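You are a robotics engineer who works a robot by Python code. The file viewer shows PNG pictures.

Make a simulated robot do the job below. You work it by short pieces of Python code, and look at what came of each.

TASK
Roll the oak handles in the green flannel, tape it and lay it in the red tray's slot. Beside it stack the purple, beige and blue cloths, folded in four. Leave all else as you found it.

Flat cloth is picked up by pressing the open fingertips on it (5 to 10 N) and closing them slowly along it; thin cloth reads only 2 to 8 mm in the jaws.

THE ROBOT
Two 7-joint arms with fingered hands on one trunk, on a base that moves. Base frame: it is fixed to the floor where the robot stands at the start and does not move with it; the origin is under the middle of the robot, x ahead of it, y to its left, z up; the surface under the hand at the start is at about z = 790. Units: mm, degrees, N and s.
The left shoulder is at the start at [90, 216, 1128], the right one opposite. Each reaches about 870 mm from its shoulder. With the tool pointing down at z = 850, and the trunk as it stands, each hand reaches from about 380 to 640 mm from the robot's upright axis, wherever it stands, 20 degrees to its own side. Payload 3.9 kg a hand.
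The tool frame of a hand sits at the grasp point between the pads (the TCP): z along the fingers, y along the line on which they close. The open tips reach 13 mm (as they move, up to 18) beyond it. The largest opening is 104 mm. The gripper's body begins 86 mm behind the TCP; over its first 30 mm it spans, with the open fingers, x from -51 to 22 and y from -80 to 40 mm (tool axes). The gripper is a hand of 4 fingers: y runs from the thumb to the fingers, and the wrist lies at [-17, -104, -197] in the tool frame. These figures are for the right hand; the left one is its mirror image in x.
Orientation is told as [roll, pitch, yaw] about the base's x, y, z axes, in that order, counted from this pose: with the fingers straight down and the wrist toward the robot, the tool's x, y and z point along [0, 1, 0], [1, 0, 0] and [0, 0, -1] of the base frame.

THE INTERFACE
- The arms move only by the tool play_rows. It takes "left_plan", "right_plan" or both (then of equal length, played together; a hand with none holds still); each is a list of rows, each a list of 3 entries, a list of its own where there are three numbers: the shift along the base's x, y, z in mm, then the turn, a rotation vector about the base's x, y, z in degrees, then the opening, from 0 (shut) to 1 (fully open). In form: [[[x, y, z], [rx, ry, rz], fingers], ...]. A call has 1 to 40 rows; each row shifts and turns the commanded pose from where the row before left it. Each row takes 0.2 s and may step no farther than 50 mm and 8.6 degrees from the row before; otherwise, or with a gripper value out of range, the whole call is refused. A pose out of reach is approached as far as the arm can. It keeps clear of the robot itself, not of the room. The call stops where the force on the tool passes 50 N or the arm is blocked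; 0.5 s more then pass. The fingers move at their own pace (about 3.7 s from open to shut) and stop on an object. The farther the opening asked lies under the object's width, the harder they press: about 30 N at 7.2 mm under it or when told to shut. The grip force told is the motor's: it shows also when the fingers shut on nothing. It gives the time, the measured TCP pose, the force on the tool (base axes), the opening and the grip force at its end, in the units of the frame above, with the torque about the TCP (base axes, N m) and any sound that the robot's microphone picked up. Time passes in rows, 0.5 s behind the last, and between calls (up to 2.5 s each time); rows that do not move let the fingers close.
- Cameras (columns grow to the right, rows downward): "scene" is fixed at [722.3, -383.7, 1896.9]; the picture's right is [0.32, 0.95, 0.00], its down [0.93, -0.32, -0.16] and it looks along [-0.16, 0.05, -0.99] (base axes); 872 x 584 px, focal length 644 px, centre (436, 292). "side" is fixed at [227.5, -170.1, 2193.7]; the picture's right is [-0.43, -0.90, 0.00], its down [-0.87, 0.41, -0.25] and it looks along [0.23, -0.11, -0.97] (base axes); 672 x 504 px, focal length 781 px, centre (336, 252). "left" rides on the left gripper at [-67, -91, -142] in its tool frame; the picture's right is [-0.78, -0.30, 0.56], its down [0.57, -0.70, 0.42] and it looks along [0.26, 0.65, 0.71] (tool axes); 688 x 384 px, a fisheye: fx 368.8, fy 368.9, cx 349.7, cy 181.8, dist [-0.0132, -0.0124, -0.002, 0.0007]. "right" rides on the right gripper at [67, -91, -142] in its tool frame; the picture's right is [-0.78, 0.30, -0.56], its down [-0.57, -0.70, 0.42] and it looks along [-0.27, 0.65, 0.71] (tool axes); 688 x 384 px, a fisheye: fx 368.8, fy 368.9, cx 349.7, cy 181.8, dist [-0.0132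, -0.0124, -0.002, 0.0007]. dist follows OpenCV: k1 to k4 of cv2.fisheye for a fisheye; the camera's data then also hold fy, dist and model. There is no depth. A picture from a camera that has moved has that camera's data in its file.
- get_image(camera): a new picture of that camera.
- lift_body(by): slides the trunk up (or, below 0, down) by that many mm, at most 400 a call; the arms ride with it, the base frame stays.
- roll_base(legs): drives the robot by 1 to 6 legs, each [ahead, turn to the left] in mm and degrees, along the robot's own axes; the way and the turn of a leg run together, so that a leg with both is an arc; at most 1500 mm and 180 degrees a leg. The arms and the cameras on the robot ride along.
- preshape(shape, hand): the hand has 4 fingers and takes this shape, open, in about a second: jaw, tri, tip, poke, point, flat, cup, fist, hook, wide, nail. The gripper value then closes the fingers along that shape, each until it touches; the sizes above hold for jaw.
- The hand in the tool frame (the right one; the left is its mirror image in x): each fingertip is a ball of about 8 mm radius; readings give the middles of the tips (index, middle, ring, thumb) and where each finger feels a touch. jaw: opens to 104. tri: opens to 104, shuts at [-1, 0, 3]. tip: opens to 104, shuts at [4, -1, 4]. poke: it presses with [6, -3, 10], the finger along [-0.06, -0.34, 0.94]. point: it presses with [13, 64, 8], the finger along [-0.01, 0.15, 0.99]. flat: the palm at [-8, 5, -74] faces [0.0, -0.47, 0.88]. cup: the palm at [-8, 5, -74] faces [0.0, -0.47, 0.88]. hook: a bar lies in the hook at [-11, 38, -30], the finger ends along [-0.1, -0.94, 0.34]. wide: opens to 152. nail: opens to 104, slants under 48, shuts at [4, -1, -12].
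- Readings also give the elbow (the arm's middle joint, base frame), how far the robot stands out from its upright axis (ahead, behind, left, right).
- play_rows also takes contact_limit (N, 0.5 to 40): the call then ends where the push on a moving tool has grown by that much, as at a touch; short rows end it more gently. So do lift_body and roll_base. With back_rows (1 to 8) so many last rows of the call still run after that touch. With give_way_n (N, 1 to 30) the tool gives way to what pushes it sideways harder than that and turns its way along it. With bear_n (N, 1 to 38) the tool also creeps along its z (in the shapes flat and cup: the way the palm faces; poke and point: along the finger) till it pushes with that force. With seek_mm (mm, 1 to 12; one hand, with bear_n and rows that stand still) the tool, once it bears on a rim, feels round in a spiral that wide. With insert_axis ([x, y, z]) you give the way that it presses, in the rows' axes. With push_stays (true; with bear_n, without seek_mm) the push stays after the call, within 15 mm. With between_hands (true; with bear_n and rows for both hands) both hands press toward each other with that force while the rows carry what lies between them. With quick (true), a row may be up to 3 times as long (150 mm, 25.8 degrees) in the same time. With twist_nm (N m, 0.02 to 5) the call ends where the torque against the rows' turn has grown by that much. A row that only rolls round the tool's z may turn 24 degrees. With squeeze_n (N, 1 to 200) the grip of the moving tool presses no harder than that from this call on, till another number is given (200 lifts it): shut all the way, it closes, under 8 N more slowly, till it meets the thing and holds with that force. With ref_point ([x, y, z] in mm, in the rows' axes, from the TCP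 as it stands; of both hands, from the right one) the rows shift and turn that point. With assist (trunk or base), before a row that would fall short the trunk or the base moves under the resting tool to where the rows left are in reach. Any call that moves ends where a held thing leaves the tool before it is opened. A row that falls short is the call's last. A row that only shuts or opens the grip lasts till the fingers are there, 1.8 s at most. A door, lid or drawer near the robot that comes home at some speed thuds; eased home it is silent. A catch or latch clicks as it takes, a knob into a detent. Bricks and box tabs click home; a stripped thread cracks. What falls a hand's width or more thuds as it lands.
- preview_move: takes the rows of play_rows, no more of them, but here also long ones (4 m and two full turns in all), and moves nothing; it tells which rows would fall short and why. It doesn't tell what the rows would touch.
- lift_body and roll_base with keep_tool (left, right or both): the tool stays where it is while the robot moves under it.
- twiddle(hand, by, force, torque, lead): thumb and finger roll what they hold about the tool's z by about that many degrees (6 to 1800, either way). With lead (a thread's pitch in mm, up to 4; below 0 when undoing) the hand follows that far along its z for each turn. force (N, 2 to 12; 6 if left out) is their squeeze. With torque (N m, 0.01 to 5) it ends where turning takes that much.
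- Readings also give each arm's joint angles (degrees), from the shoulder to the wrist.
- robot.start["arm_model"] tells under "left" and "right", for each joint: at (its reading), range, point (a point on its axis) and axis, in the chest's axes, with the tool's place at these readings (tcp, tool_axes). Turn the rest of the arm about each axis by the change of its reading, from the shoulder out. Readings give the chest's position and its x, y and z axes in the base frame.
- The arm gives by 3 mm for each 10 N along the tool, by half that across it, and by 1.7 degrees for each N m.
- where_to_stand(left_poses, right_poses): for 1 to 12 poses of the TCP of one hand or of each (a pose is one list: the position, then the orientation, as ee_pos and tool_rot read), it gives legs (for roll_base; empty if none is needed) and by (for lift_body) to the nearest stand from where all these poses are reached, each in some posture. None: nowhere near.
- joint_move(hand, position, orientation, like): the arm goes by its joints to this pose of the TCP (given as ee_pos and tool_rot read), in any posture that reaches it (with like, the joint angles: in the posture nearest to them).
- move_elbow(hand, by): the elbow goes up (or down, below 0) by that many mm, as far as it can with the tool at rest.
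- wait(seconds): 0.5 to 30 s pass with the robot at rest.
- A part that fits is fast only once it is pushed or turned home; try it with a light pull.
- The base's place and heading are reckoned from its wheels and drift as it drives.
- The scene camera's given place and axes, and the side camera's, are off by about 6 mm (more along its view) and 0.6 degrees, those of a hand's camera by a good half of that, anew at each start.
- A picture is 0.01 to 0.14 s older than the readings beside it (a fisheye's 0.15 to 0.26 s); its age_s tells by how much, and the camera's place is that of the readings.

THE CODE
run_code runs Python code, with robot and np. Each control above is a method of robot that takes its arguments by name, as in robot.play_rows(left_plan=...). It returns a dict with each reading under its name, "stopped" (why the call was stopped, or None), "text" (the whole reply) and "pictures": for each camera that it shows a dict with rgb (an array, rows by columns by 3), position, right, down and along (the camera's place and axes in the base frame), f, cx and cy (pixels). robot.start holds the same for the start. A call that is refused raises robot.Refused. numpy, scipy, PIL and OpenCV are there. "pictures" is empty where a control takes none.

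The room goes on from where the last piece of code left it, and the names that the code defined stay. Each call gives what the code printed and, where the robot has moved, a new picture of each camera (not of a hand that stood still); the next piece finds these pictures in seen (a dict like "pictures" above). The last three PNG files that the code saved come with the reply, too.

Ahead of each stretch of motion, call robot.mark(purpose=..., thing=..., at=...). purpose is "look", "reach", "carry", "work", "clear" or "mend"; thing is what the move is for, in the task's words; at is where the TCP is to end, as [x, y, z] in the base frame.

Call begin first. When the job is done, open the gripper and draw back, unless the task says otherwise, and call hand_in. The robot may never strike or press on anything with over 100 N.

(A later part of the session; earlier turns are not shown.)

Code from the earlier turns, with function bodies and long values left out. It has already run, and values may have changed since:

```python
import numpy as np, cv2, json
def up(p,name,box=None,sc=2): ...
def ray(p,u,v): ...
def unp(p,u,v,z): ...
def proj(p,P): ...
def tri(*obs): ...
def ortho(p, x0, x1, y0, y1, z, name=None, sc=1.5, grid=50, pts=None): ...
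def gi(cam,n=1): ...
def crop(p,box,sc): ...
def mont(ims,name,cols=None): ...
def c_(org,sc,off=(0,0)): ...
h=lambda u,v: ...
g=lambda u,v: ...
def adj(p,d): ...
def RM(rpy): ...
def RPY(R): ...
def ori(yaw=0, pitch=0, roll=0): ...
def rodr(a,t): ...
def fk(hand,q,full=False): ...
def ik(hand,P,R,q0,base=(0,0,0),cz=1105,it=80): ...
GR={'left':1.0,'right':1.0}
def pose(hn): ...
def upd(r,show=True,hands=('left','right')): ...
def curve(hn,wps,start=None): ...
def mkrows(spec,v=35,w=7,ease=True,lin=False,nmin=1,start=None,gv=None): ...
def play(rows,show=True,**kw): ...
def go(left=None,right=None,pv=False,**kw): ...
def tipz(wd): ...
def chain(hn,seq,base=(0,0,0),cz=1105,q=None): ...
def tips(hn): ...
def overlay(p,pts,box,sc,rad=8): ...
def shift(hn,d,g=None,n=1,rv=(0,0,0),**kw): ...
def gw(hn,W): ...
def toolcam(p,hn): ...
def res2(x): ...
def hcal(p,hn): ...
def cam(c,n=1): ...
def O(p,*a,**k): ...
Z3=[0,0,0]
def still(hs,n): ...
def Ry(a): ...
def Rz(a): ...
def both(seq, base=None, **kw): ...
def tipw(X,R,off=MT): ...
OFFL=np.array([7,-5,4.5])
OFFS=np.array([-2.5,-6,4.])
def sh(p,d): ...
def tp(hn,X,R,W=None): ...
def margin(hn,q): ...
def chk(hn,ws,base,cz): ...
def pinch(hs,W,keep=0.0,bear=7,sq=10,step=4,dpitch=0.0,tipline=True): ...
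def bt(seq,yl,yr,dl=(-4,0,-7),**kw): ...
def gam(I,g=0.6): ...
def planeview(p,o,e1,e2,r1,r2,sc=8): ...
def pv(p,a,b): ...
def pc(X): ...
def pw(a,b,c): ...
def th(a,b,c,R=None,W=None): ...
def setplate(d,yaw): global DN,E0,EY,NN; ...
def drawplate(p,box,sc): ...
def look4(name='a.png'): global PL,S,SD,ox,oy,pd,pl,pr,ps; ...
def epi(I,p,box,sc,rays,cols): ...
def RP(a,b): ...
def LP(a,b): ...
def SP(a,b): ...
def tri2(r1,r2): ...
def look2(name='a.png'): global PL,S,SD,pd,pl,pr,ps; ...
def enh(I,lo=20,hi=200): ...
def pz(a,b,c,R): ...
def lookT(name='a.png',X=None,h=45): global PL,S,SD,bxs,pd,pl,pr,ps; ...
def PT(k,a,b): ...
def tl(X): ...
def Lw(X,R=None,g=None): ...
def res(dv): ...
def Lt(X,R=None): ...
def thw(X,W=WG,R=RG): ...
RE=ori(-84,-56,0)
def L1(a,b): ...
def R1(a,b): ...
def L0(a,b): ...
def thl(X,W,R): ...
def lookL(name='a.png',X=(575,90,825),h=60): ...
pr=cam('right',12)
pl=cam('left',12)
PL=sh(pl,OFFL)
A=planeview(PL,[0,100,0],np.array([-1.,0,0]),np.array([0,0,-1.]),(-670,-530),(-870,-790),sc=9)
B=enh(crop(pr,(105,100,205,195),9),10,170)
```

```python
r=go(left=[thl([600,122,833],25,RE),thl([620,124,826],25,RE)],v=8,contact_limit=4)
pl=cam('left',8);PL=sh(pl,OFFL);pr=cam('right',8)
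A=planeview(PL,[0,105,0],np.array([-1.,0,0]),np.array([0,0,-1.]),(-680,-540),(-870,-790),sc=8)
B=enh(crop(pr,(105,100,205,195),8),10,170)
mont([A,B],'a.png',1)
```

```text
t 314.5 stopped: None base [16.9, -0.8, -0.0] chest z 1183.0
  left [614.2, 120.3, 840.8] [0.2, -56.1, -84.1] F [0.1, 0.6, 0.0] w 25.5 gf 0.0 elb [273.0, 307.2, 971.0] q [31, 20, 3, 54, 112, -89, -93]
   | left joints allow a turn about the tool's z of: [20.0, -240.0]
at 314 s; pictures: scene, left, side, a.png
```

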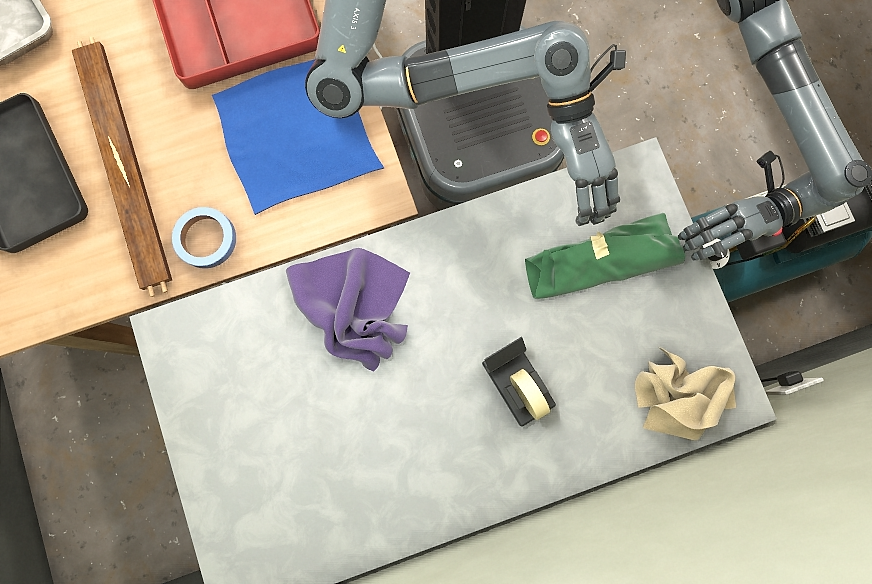

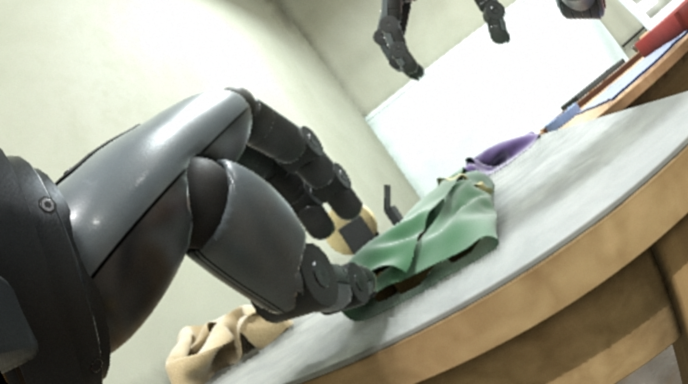

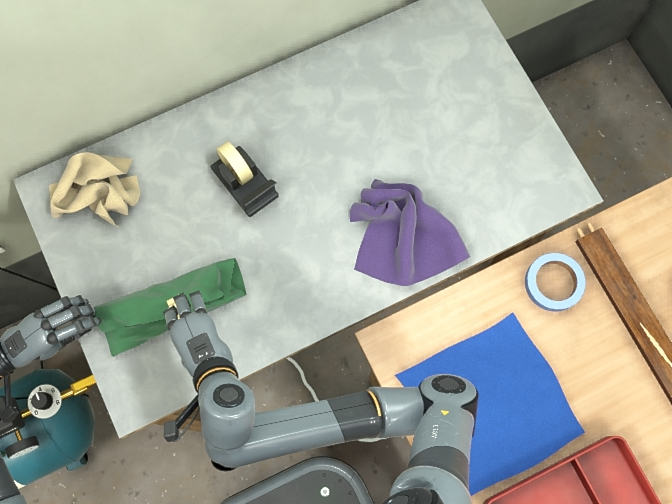

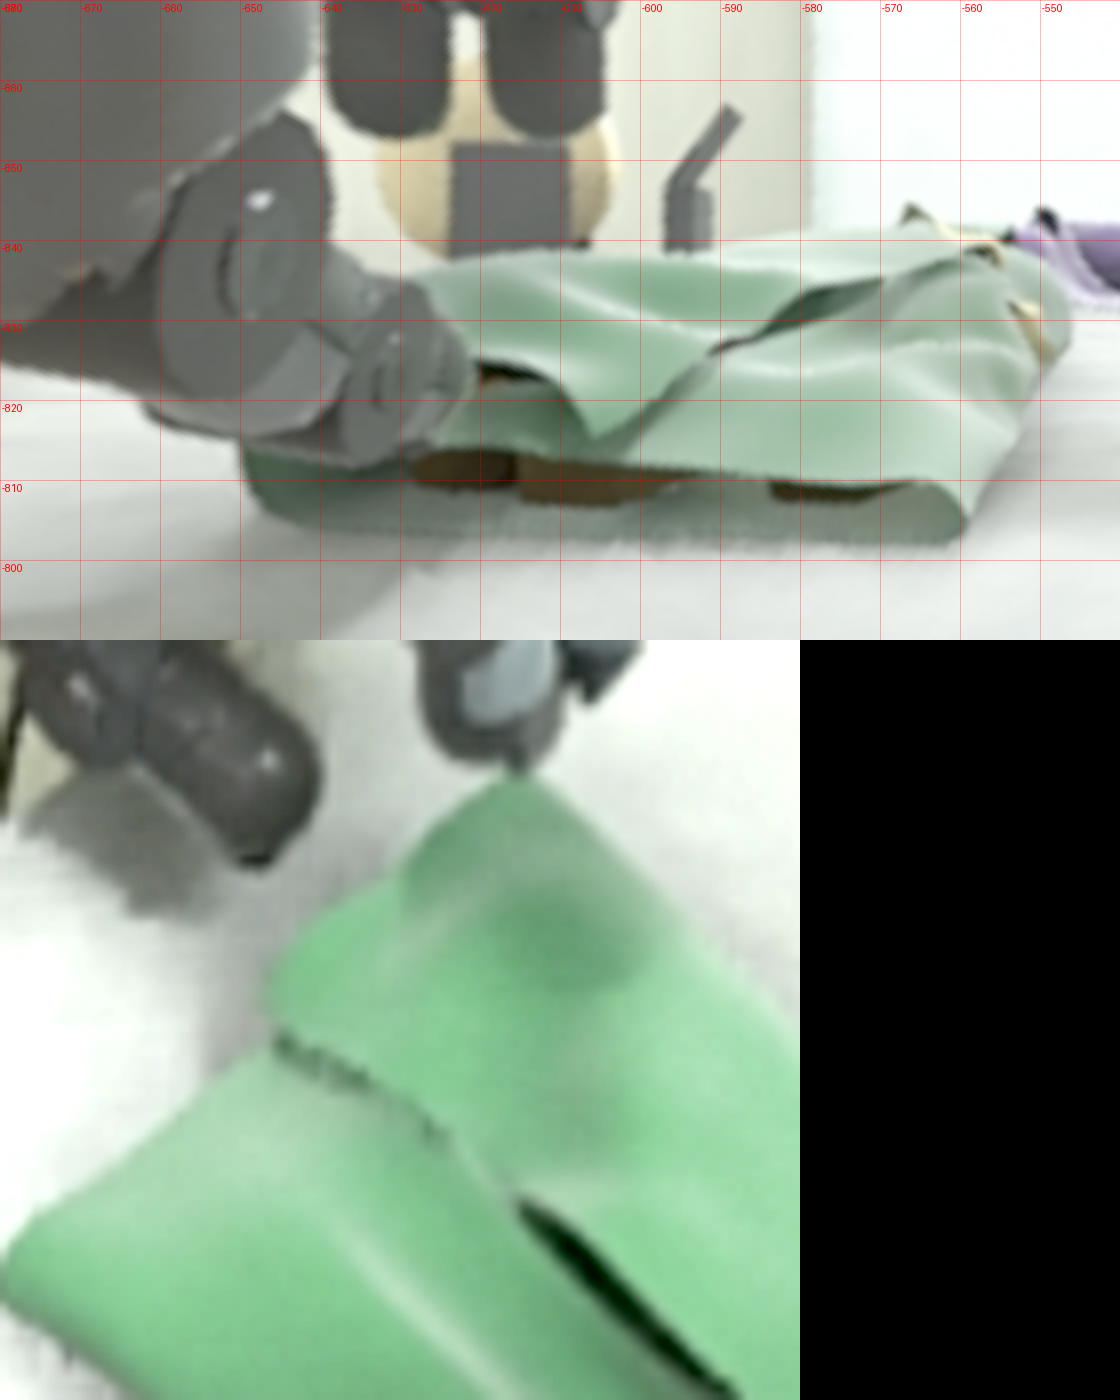

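```python
robot.mark(purpose='clear',thing='green flannel roll',at=[520,210,930])
r=go(left=[Lw([590,175,880],R=ori(-80,-48,0)),Lw([530,210,930],R=ori(-70,-25,0),g=gw('left',40))],v=20,w=6)
pl=cam('left',10); pr=cam('right',10); ps=cam('scene',10); pd=cam('side',10)
PL=sh(pl,OFFL);S=sh(ps,OFFS);SD=sh(pd,OFFS)
mont([O(S,525,675,-180,130,818,sc=4,grid=20),O(SD,525,675,-180,130,818,sc=4,grid=20)],'a.png',1)
mont([gam(crop(pr,(60,100,420,370),3),0.8)],'b.png')
way=[(np.array([590,-20,950.]),ori(0,0,0),0.5),(np.array([520,-300,960.]),ori(-30,0,0),0.5),(np.array([280,-540,950.]),ori(-65,0,0),0.5),(np.array([-95,-587,920.]),ori(-90,0,0),0.5),(np.array([-95,-587,825.]),ori(-90,0,0),0.5)]
go(right=way,pv=True,v=45)
```

```text
t 317.0 stopped: None base [16.9, -0.8, -0.0] chest z 1182.9
  left [522.7, 214.7, 924.9] [0.0, -25.0, -70.3] F [-0.1, 0.1, -0.2] w 39.1 gf 0.1 elb [136.8, 421.0, 976.0] q [4, 43, 5, 115, 96, -74, -50]
   | left joints allow a turn about the tool's z of: [150.0, -140.0]
35 rows: every row is in reach
right fingertips at the last pose, as now bent (base frame): [[-84.0, -631.0, 821.0], [-106.0, -630.0, 821.0], [-128.0, -630.0, 825.0], [-95.0, -543.0, 822.0]]
at 317 s; pictures: scene, left, side, a.png, b.png
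```

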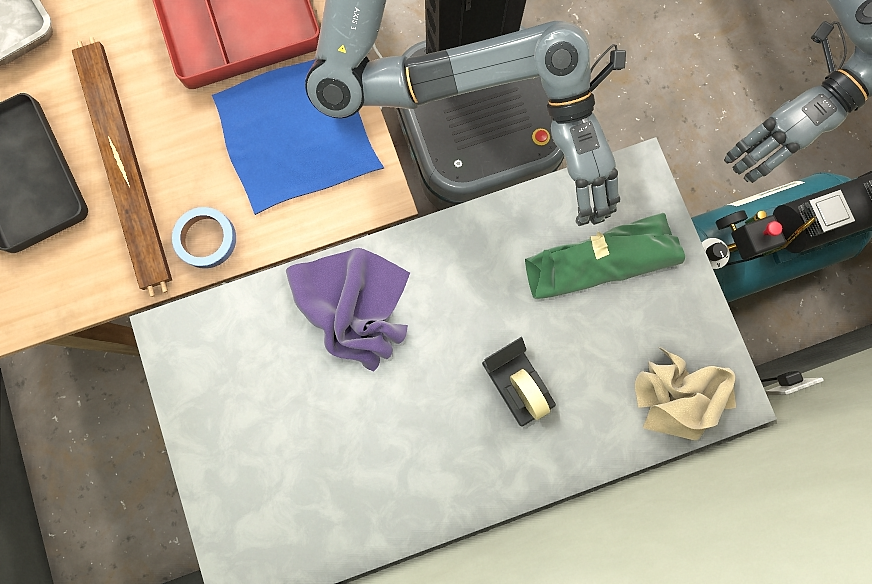

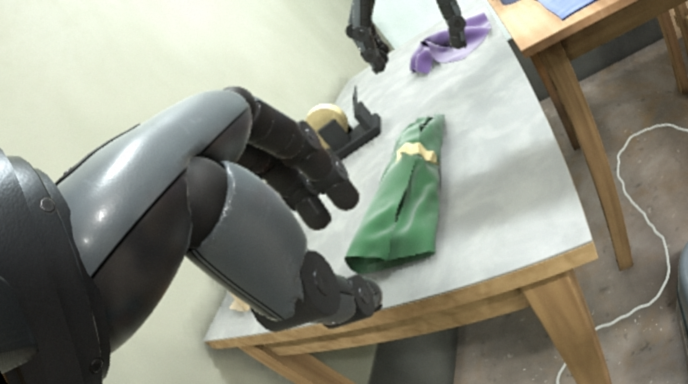

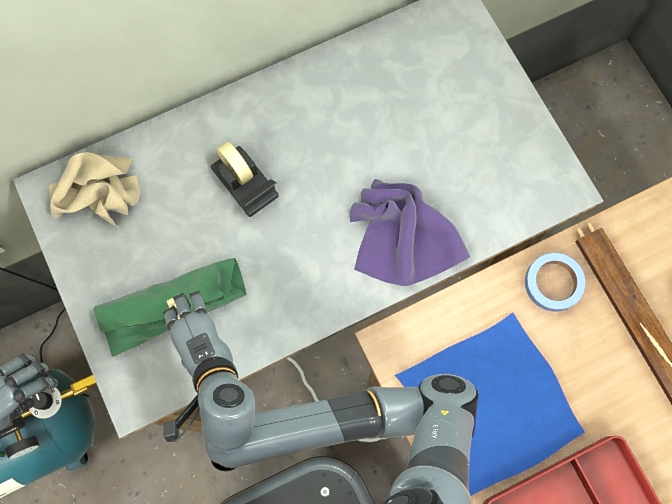

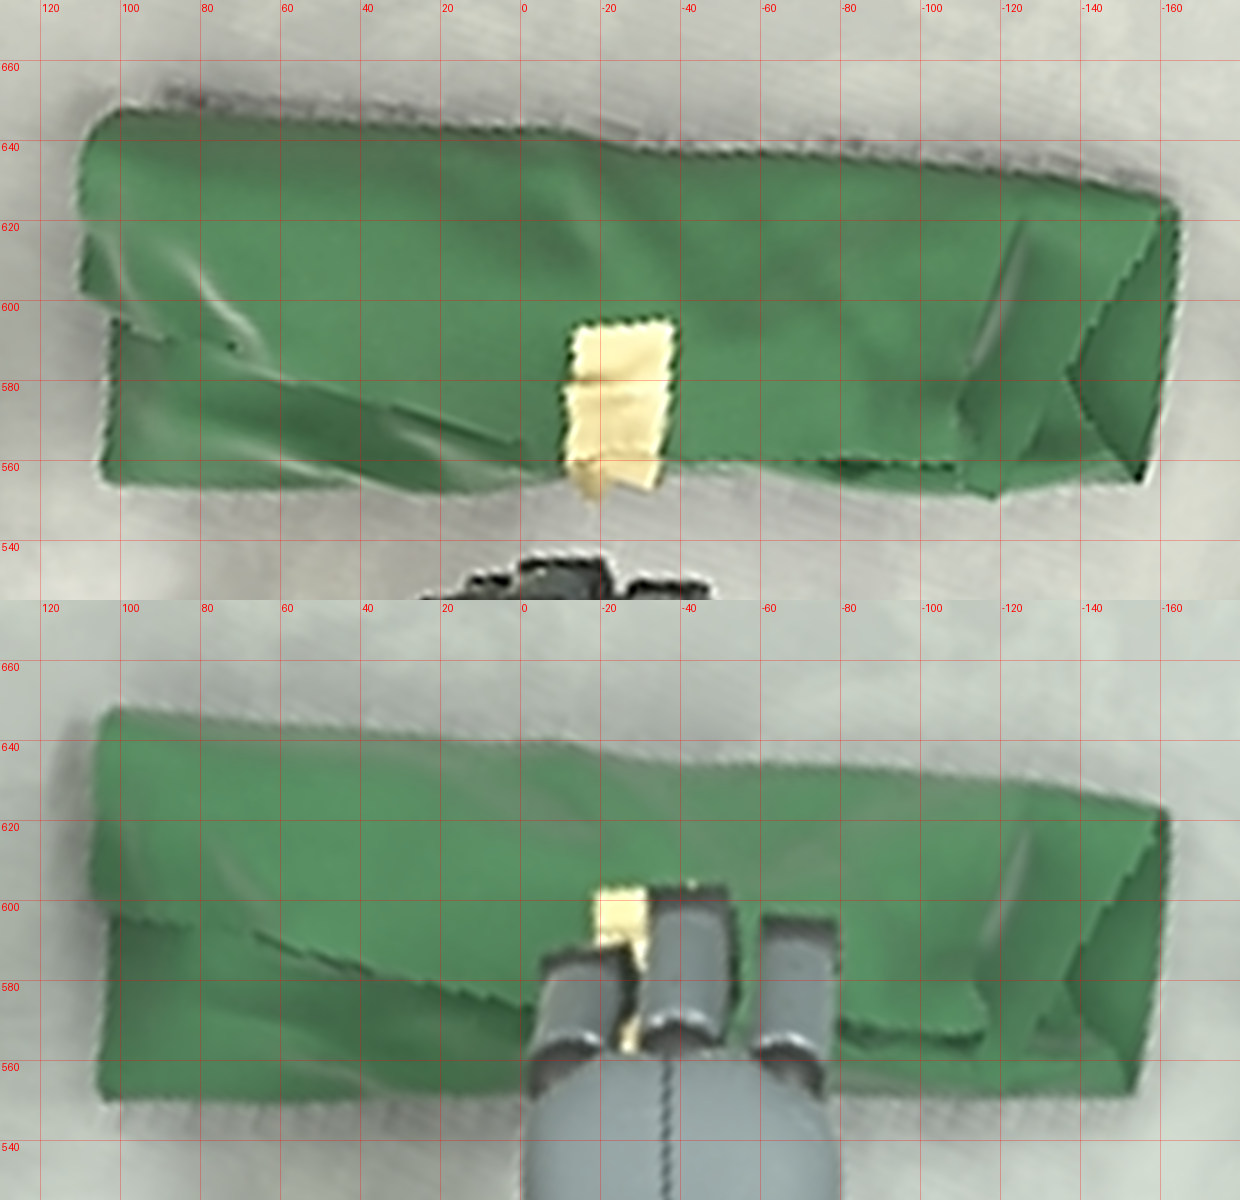

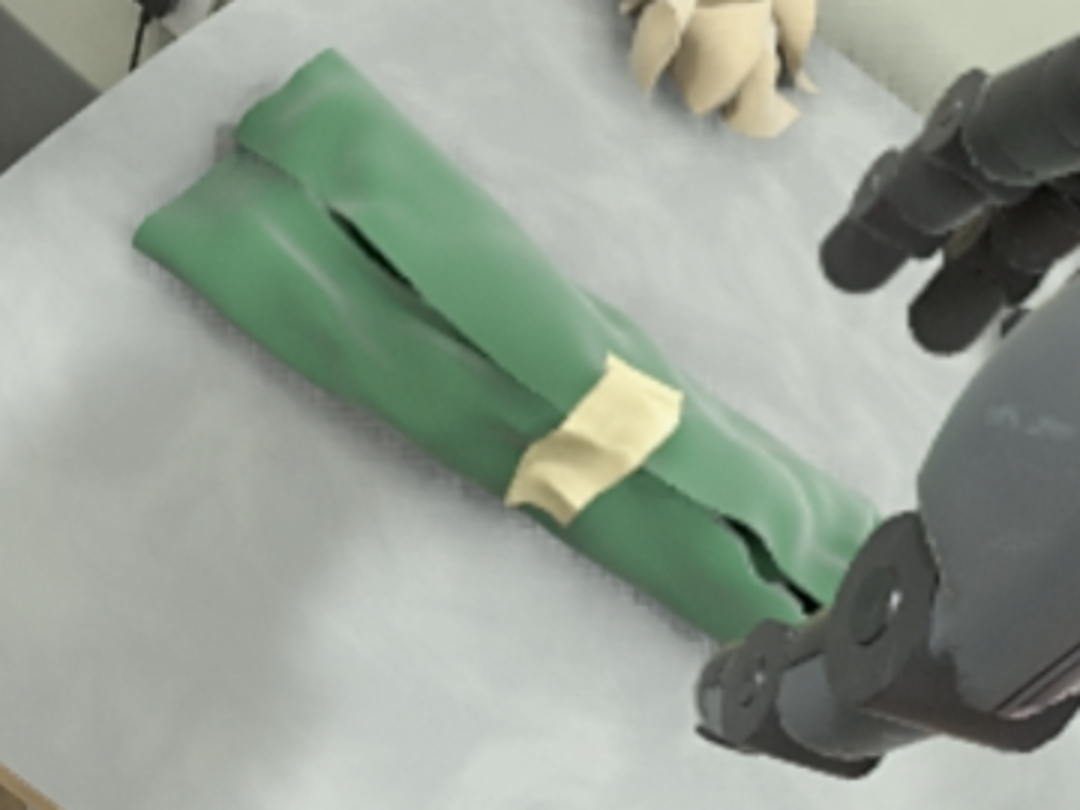

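```python
RG=ori(-4,0,0)
robot.mark(purpose='reach',thing='taped green flannel roll',at=[595,-22,818])
r=go(right=[(np.array([575,-26,895.]),ori(-3,-5,0),1.0),(np.array([590,-23,850.]),RG,1.0),(np.array([590,-23,826.]),RG,1.0)],v=16,w=5)
r=go(right=[(np.array([590,-23,812.]),RG,1.0)],v=3,ease=False,contact_limit=3)
print(tips('right').round(1))
lookT(X=np.array([595,-22,820.]),h=85)
```

```text
t 319.8 stopped: None base [16.9, -0.8, -0.0] chest z 1182.7
  right [589.9, -23.1, 825.6] [0.1, -0.2, -3.8] F [0.1, 0.1, 0.0] w 101.0 gf 0.0 elb [262.8, -294.9, 958.8] q [31, 22, -52, 100, 5, -83, 65]
   | right joints allow a turn about the tool's z of: [70.0, -170.0]
t 321.5 stopped: stopped in row 5 (right hand): the force on the tool changed by as much as was asked; the commanded pose now lies on the row's line, as far along as the tool got base [16.9, -0.8, -0.0] chest z 1182.7
  right [590.0, -23.5, 816.6] [0.0, -0.5, -4.4] F [0.1, -0.2, 1.0] w 101.0 gf 0.2 elb [259.9, -294.2, 956.1] q [31, 22, -52, 99, 4, -82, 66]
   | right_touch: [-, [-9.7, 62.7, 12.2], -, -]
   | right joints allow a turn about the tool's z of: [70.0, -170.0]
   | stopped in row 5 (right hand): the force on the tool changed by as much as was asked; the commanded pose now lies on the row's line, as far along as the tool got
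[[649.5 -16.1 813.7]
 [649.4 -39.3 813.1]
 [646.2 -62.7 815.1]
 [530.3 -18.5 815.3]]
at 322 s; pictures: scene, right, side, a.png
```

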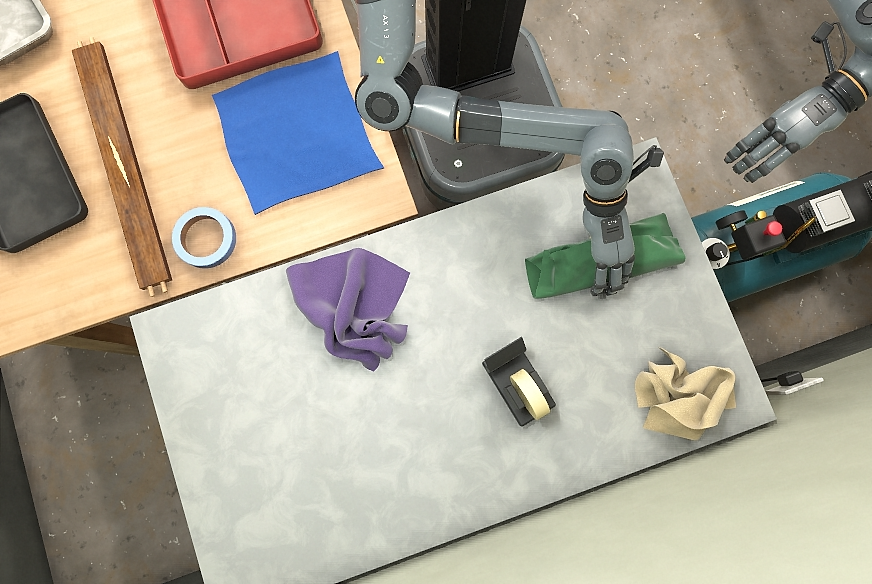

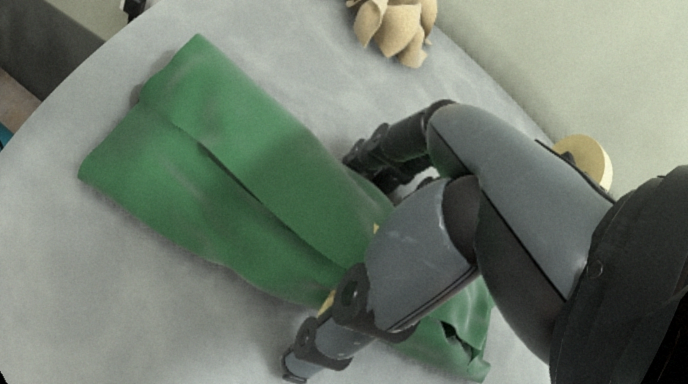

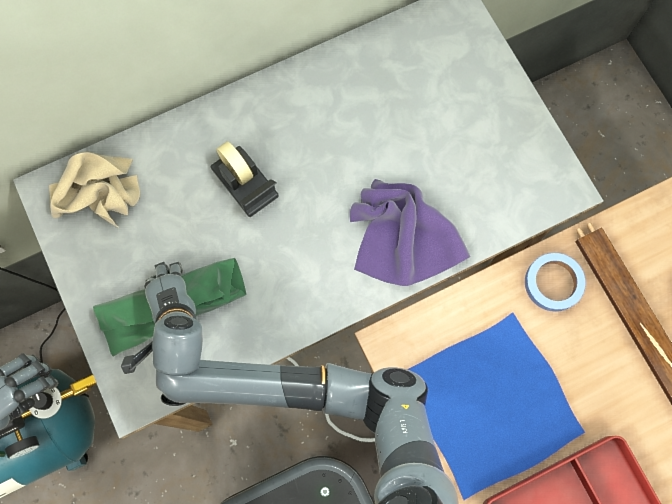

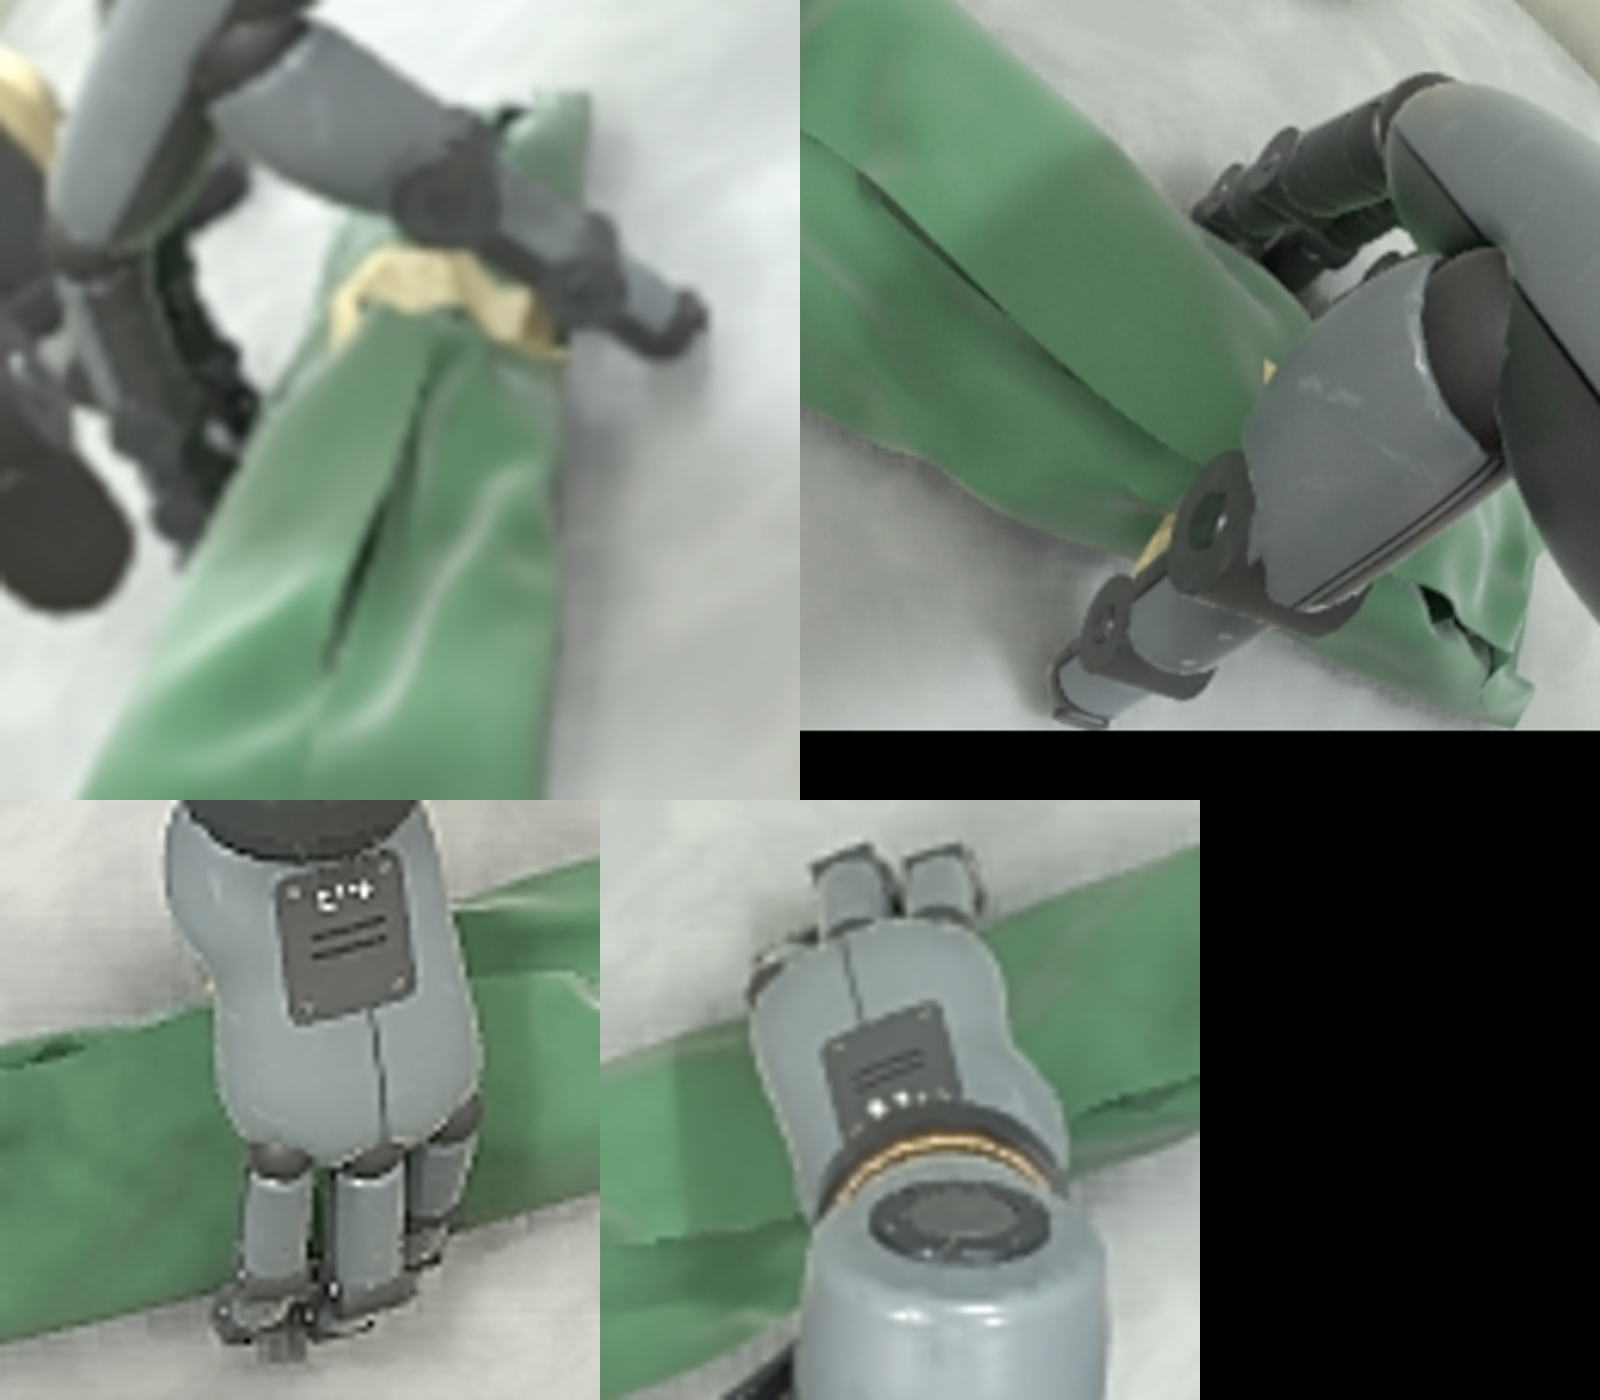

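```python
print(pose('right'), GR)
lookT('a.png',X=np.array([595,-23,830]),h=130)
```

```text
(array([590. , -23.5, 816.6]), array([[ 7.67190281e-02,  9.97014788e-01,  8.70081624e-03],
       [ 9.97052752e-01, -7.67161069e-02, -6.69491322e-04],
       [ 5.42101086e-20,  8.72653550e-03, -9.99961923e-01]])) {'left': 0.3883495145631068, 'right': 1.0}
at 322 s; pictures: a.png
```

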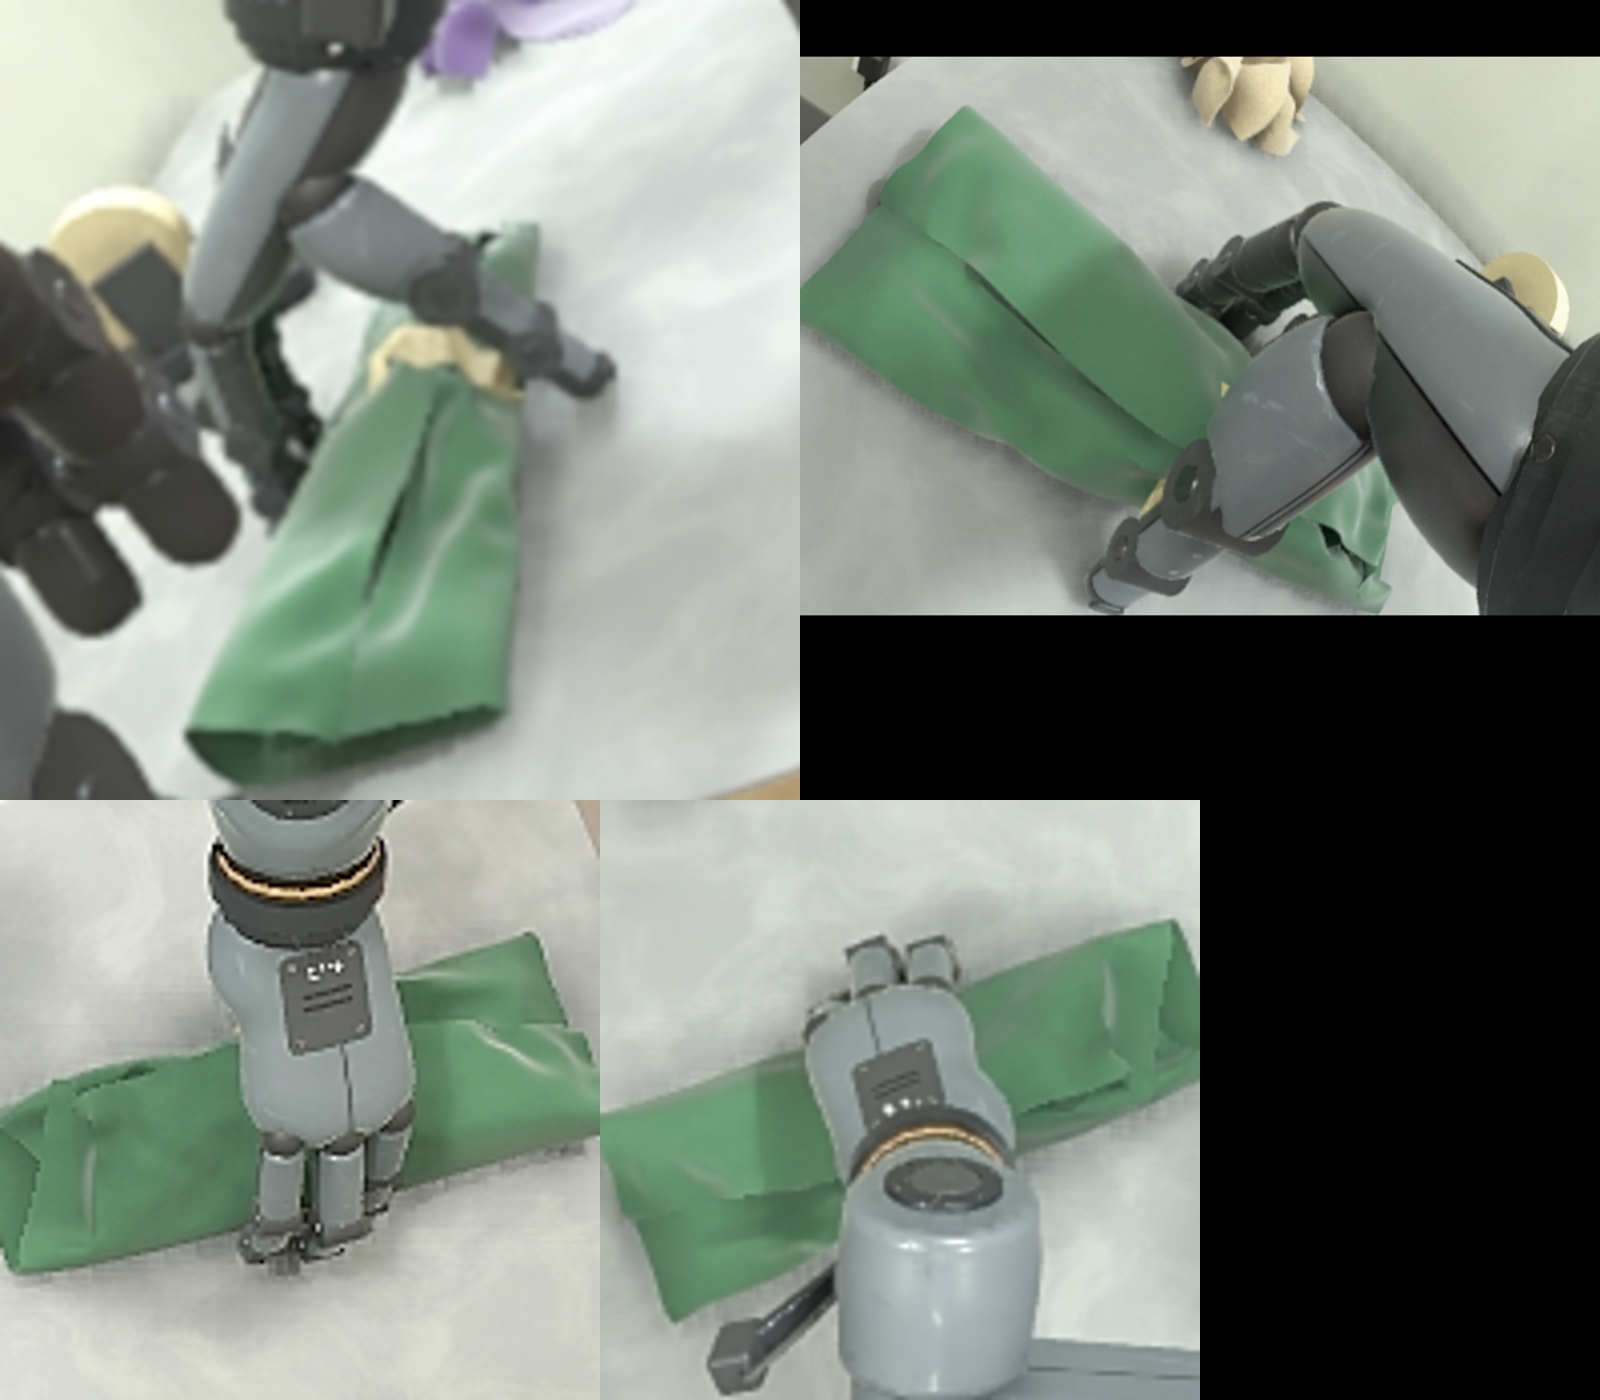

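```python
rows=[]
for W,dx in zip((94,88,82,76,70,64),(2,2,1.5,1,0.5,0)):
    rows.append([[dx,0,0],Z3,gw('right',W)])
rows+=[[Z3,Z3,0.0]]*8
r=play({'right_plan':rows},bear_n=3,squeeze_n=20)
print(r['text'])
print(tips('right'))
lookT('a.png',X=np.array([595,-23,830]),h=110)
```

```text
t 324.8 stopped: None base [16.9, -0.8, -0.0] chest z 1182.8
  right [597.5, -22.9, 816.7] [0.2, 0.0, -4.3] F [0.8, -0.3, 3.9] w 51.1 gf 19.5 elb [265.1, -289.9, 957.9] q [32, 21, -52, 97, 5, -81, 65]
   | left_mean force: [-0.08, 0.13, -0.19]
   | right_mean force: [0.13, 0.22, 2.62]
   | right_touch: [[10.4, 34.7, -8.1], [-11.2, 29.7, 11.8], [-33.8, 37.8, -12.3], [1.6, -37.9, 8.1]]
   | right joints allow a turn about the tool's z of: [70.0, -160.0]
time: 324.8
left_ee_pos: [522.6, 214.7, 924.8]
left_tool_rot: [0.0, -25.1, -70.4]
left_force: [0.0, 0.1, -0.2]
left_mean force: [-0.08, 0.13, -0.19]
left_moment: [-0.05, -0.04, -0.04]
left_grip_width: 39.1
left_gripper_force: 0.0
left_shape: jaw
left_fingertips: [[-8.7, 28.7, 4.0], [11.4, 27.8, 3.2], [32.6, 28.1, -1.0], [-0.2, -28.8, 2.8]]
left_joint angles: [4.2, 42.9, 4.6, 114.8, 95.9, -74.1, -50.0]
left_elbow: [136.8, 421.0, 976.0]
right_ee_pos: [597.5, -22.9, 816.7]
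right_tool_rot: [0.2, 0.0, -4.3]
right_force: [0.8, -0.3, 3.9]
right_mean force: [0.13, 0.22, 2.62]
right_moment: [0.05, -0.02, 0.03]
right_grip_width: 51.1
right_gripper_force: 19.5
right_shape: jaw
right_fingertips: [[10.0, 35.0, 4.0], [-11.7, 31.3, 3.5], [-33.6, 36.7, -0.4], [-2.7, -35.9, 2.4]]
right_touch: [[10.4, 34.7, -8.1], [-11.2, 29.7, 11.8], [-33.8, 37.8, -12.3], [1.6, -37.9, 8.1]]
right_joint angles: [31.6, 21.4, -51.6, 97.1, 4.9, -81.2, 65.1]
right_elbow: [265.1, -289.9, 957.9]
right joints allow a turn about the tool's z of: [70.0, -160.0]
trunk travel left (down, up): [-636.0, 304.0]
robot x, y, heading: [16.9, -0.8, -0.0]
stands out: [640.0, 240.0, 500.0, 360.0]
chest position: [16.4, 0.0, 1182.8]
chest axes: [[1.0, -0.0008, 0.0002], [0.0008, 1.0, -0.0001], [-0.0002, 0.0001, 1.0]]
[[633.15230927 -15.53854155 812.73493088]
 [627.83556496 -36.90164624 813.1591807 ]
 [631.57731984 -59.15832796 816.98271168]
 [561.49924052 -22.89229318 814.29058986]]
at 325 s; pictures: scene, right, side, a.png
```

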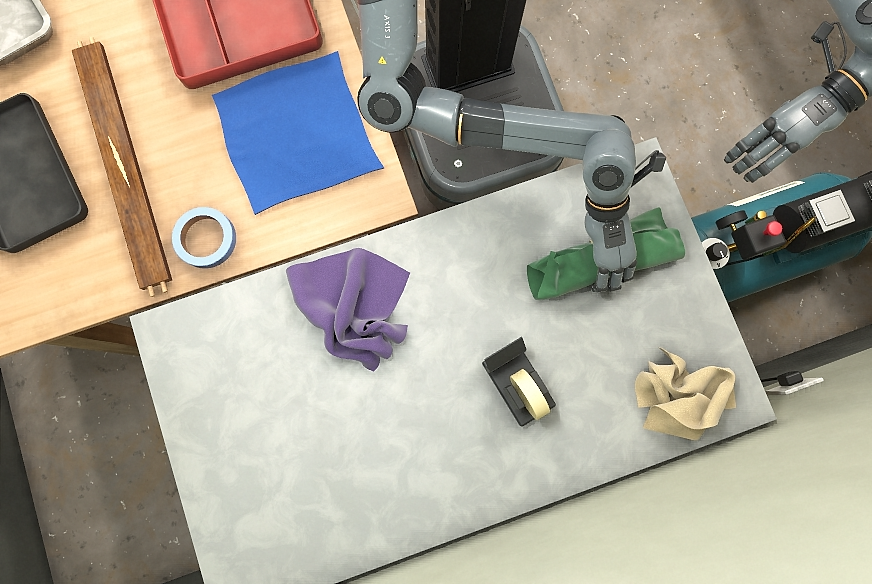

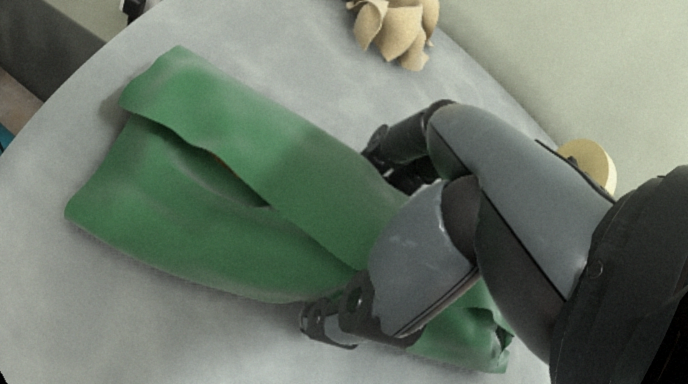

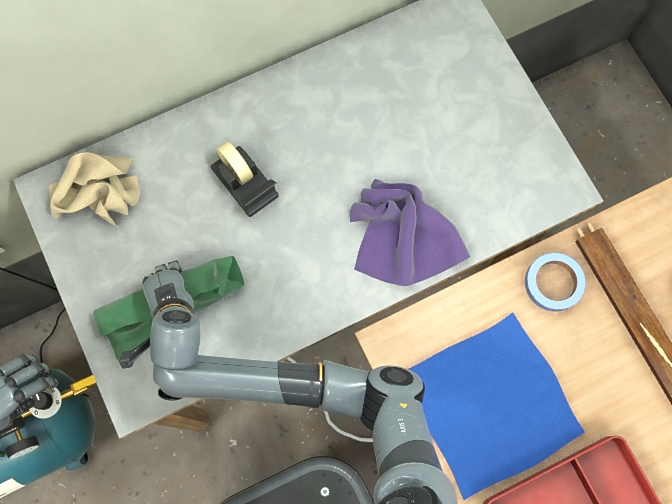

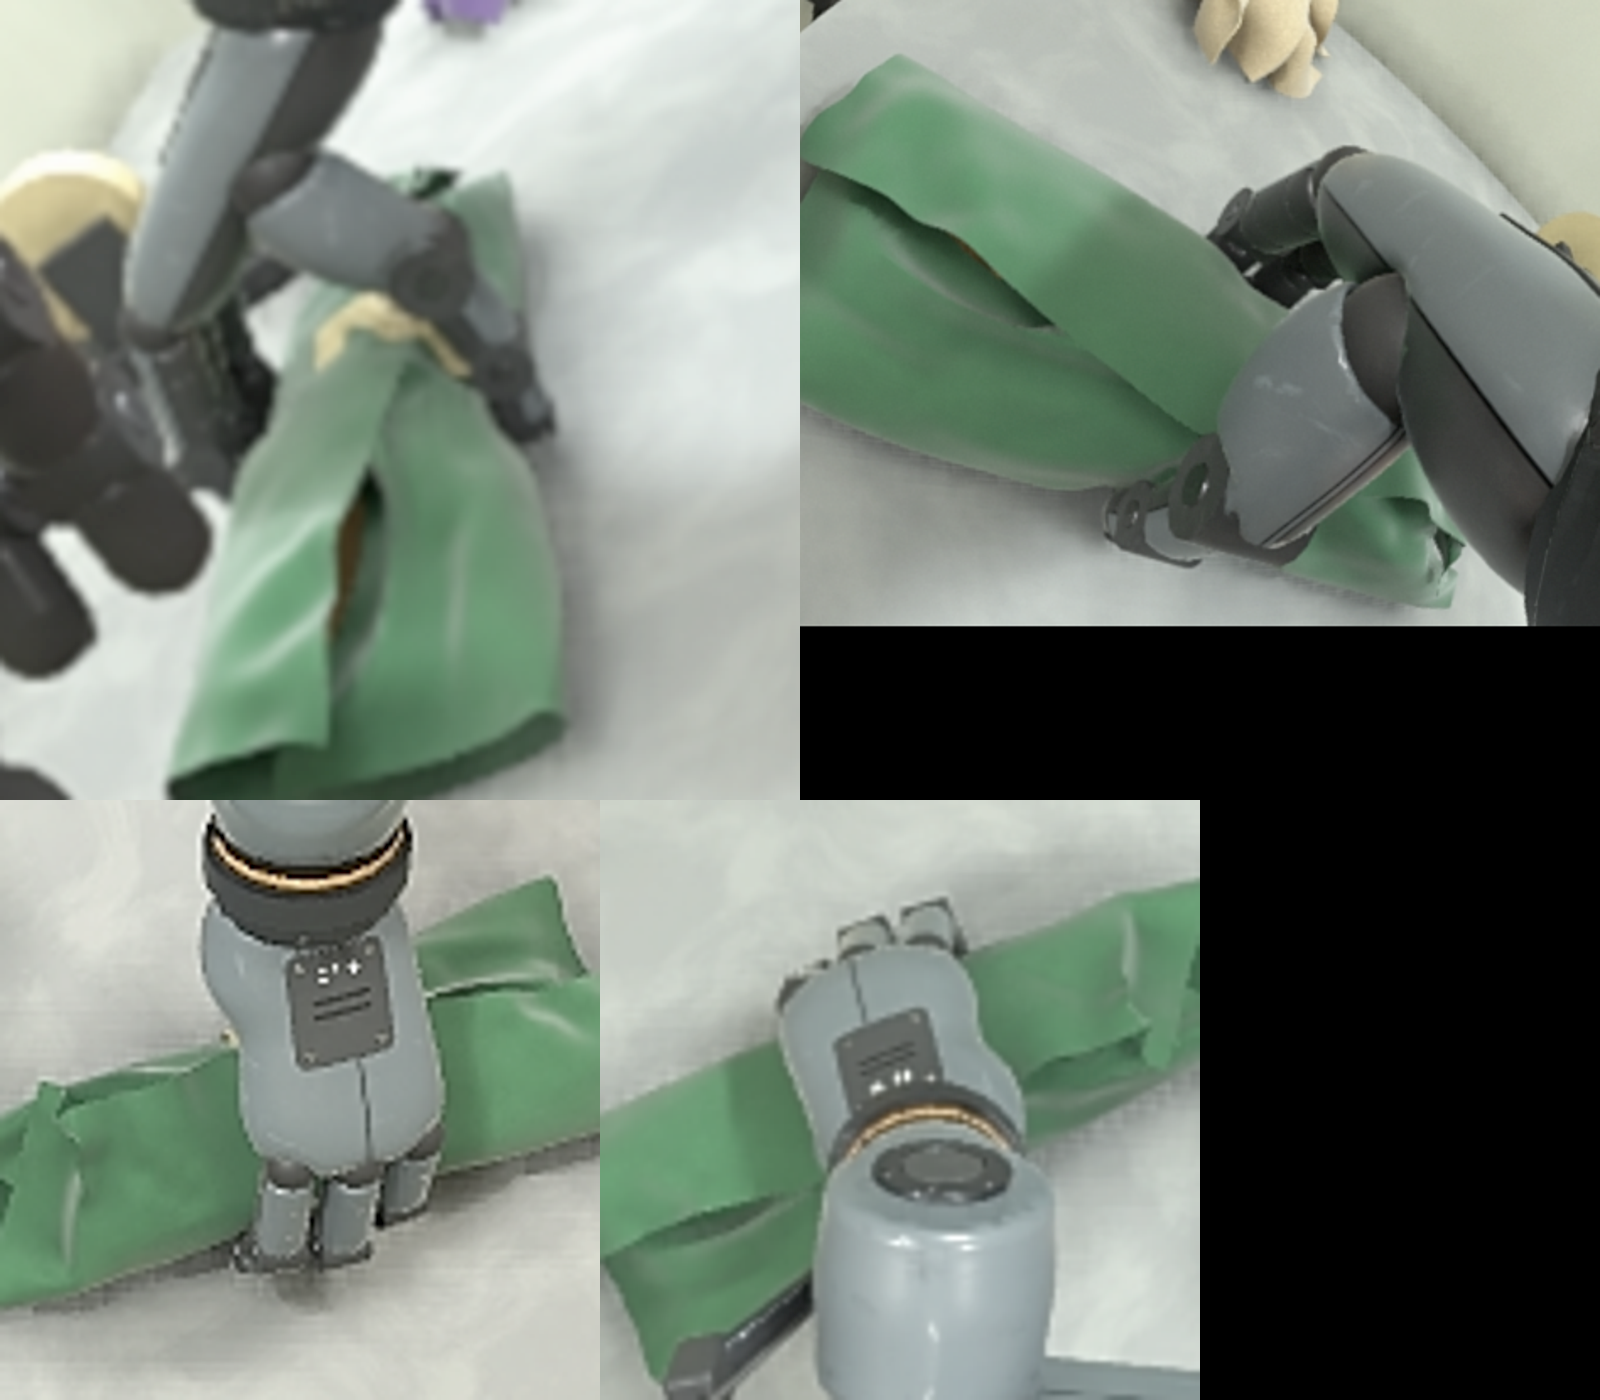

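```python
robot.mark(purpose="carry",thing="taped roll of oak handles",at=[-95,-587,830])
r=play({'right_plan':[[[0,0,1],Z3,0.0]]*2+[[[0,0,2],Z3,0.0]]*3+[[[0,0,4],Z3,0.0]]*6},squeeze_n=20)
print(r['right_touch'] if 'right_touch' in r else None, r['right_moment'], r['right_fingertips'])
lookT('a.png',X=np.array([595,-23,850]),h=130)
```

```text
t 327.5 stopped: None base [16.9, -0.8, -0.0] chest z 1182.7
  right [597.5, -23.0, 846.8] [0.1, 0.1, -4.3] F [0.3, 0.0, -2.0] w 49.5 gf 19.8 elb [272.0, -290.0, 963.0] q [33, 21, -50, 100, 6, -86, 64]
   | right_touch: [[10.6, 35.1, -9.9], -, [-34.0, 35.5, -17.5], [-1.9, -30.3, -1.1]]
   | right joints allow a turn about the tool's z of: [60.0, -170.0]
[[10.6, 35.1, -9.9], None, [-34.0, 35.5, -17.5], [-1.9, -30.3, -1.1]] [-0.02, -0.02, 0.01] [[9.7, 34.0, 3.1], [-11.3, 28.1, 2.3], [-31.8, 32.0, -0.1], [-2.8, -36.1, 3.7]]
at 329 s; pictures: scene, right, side, a.png
```

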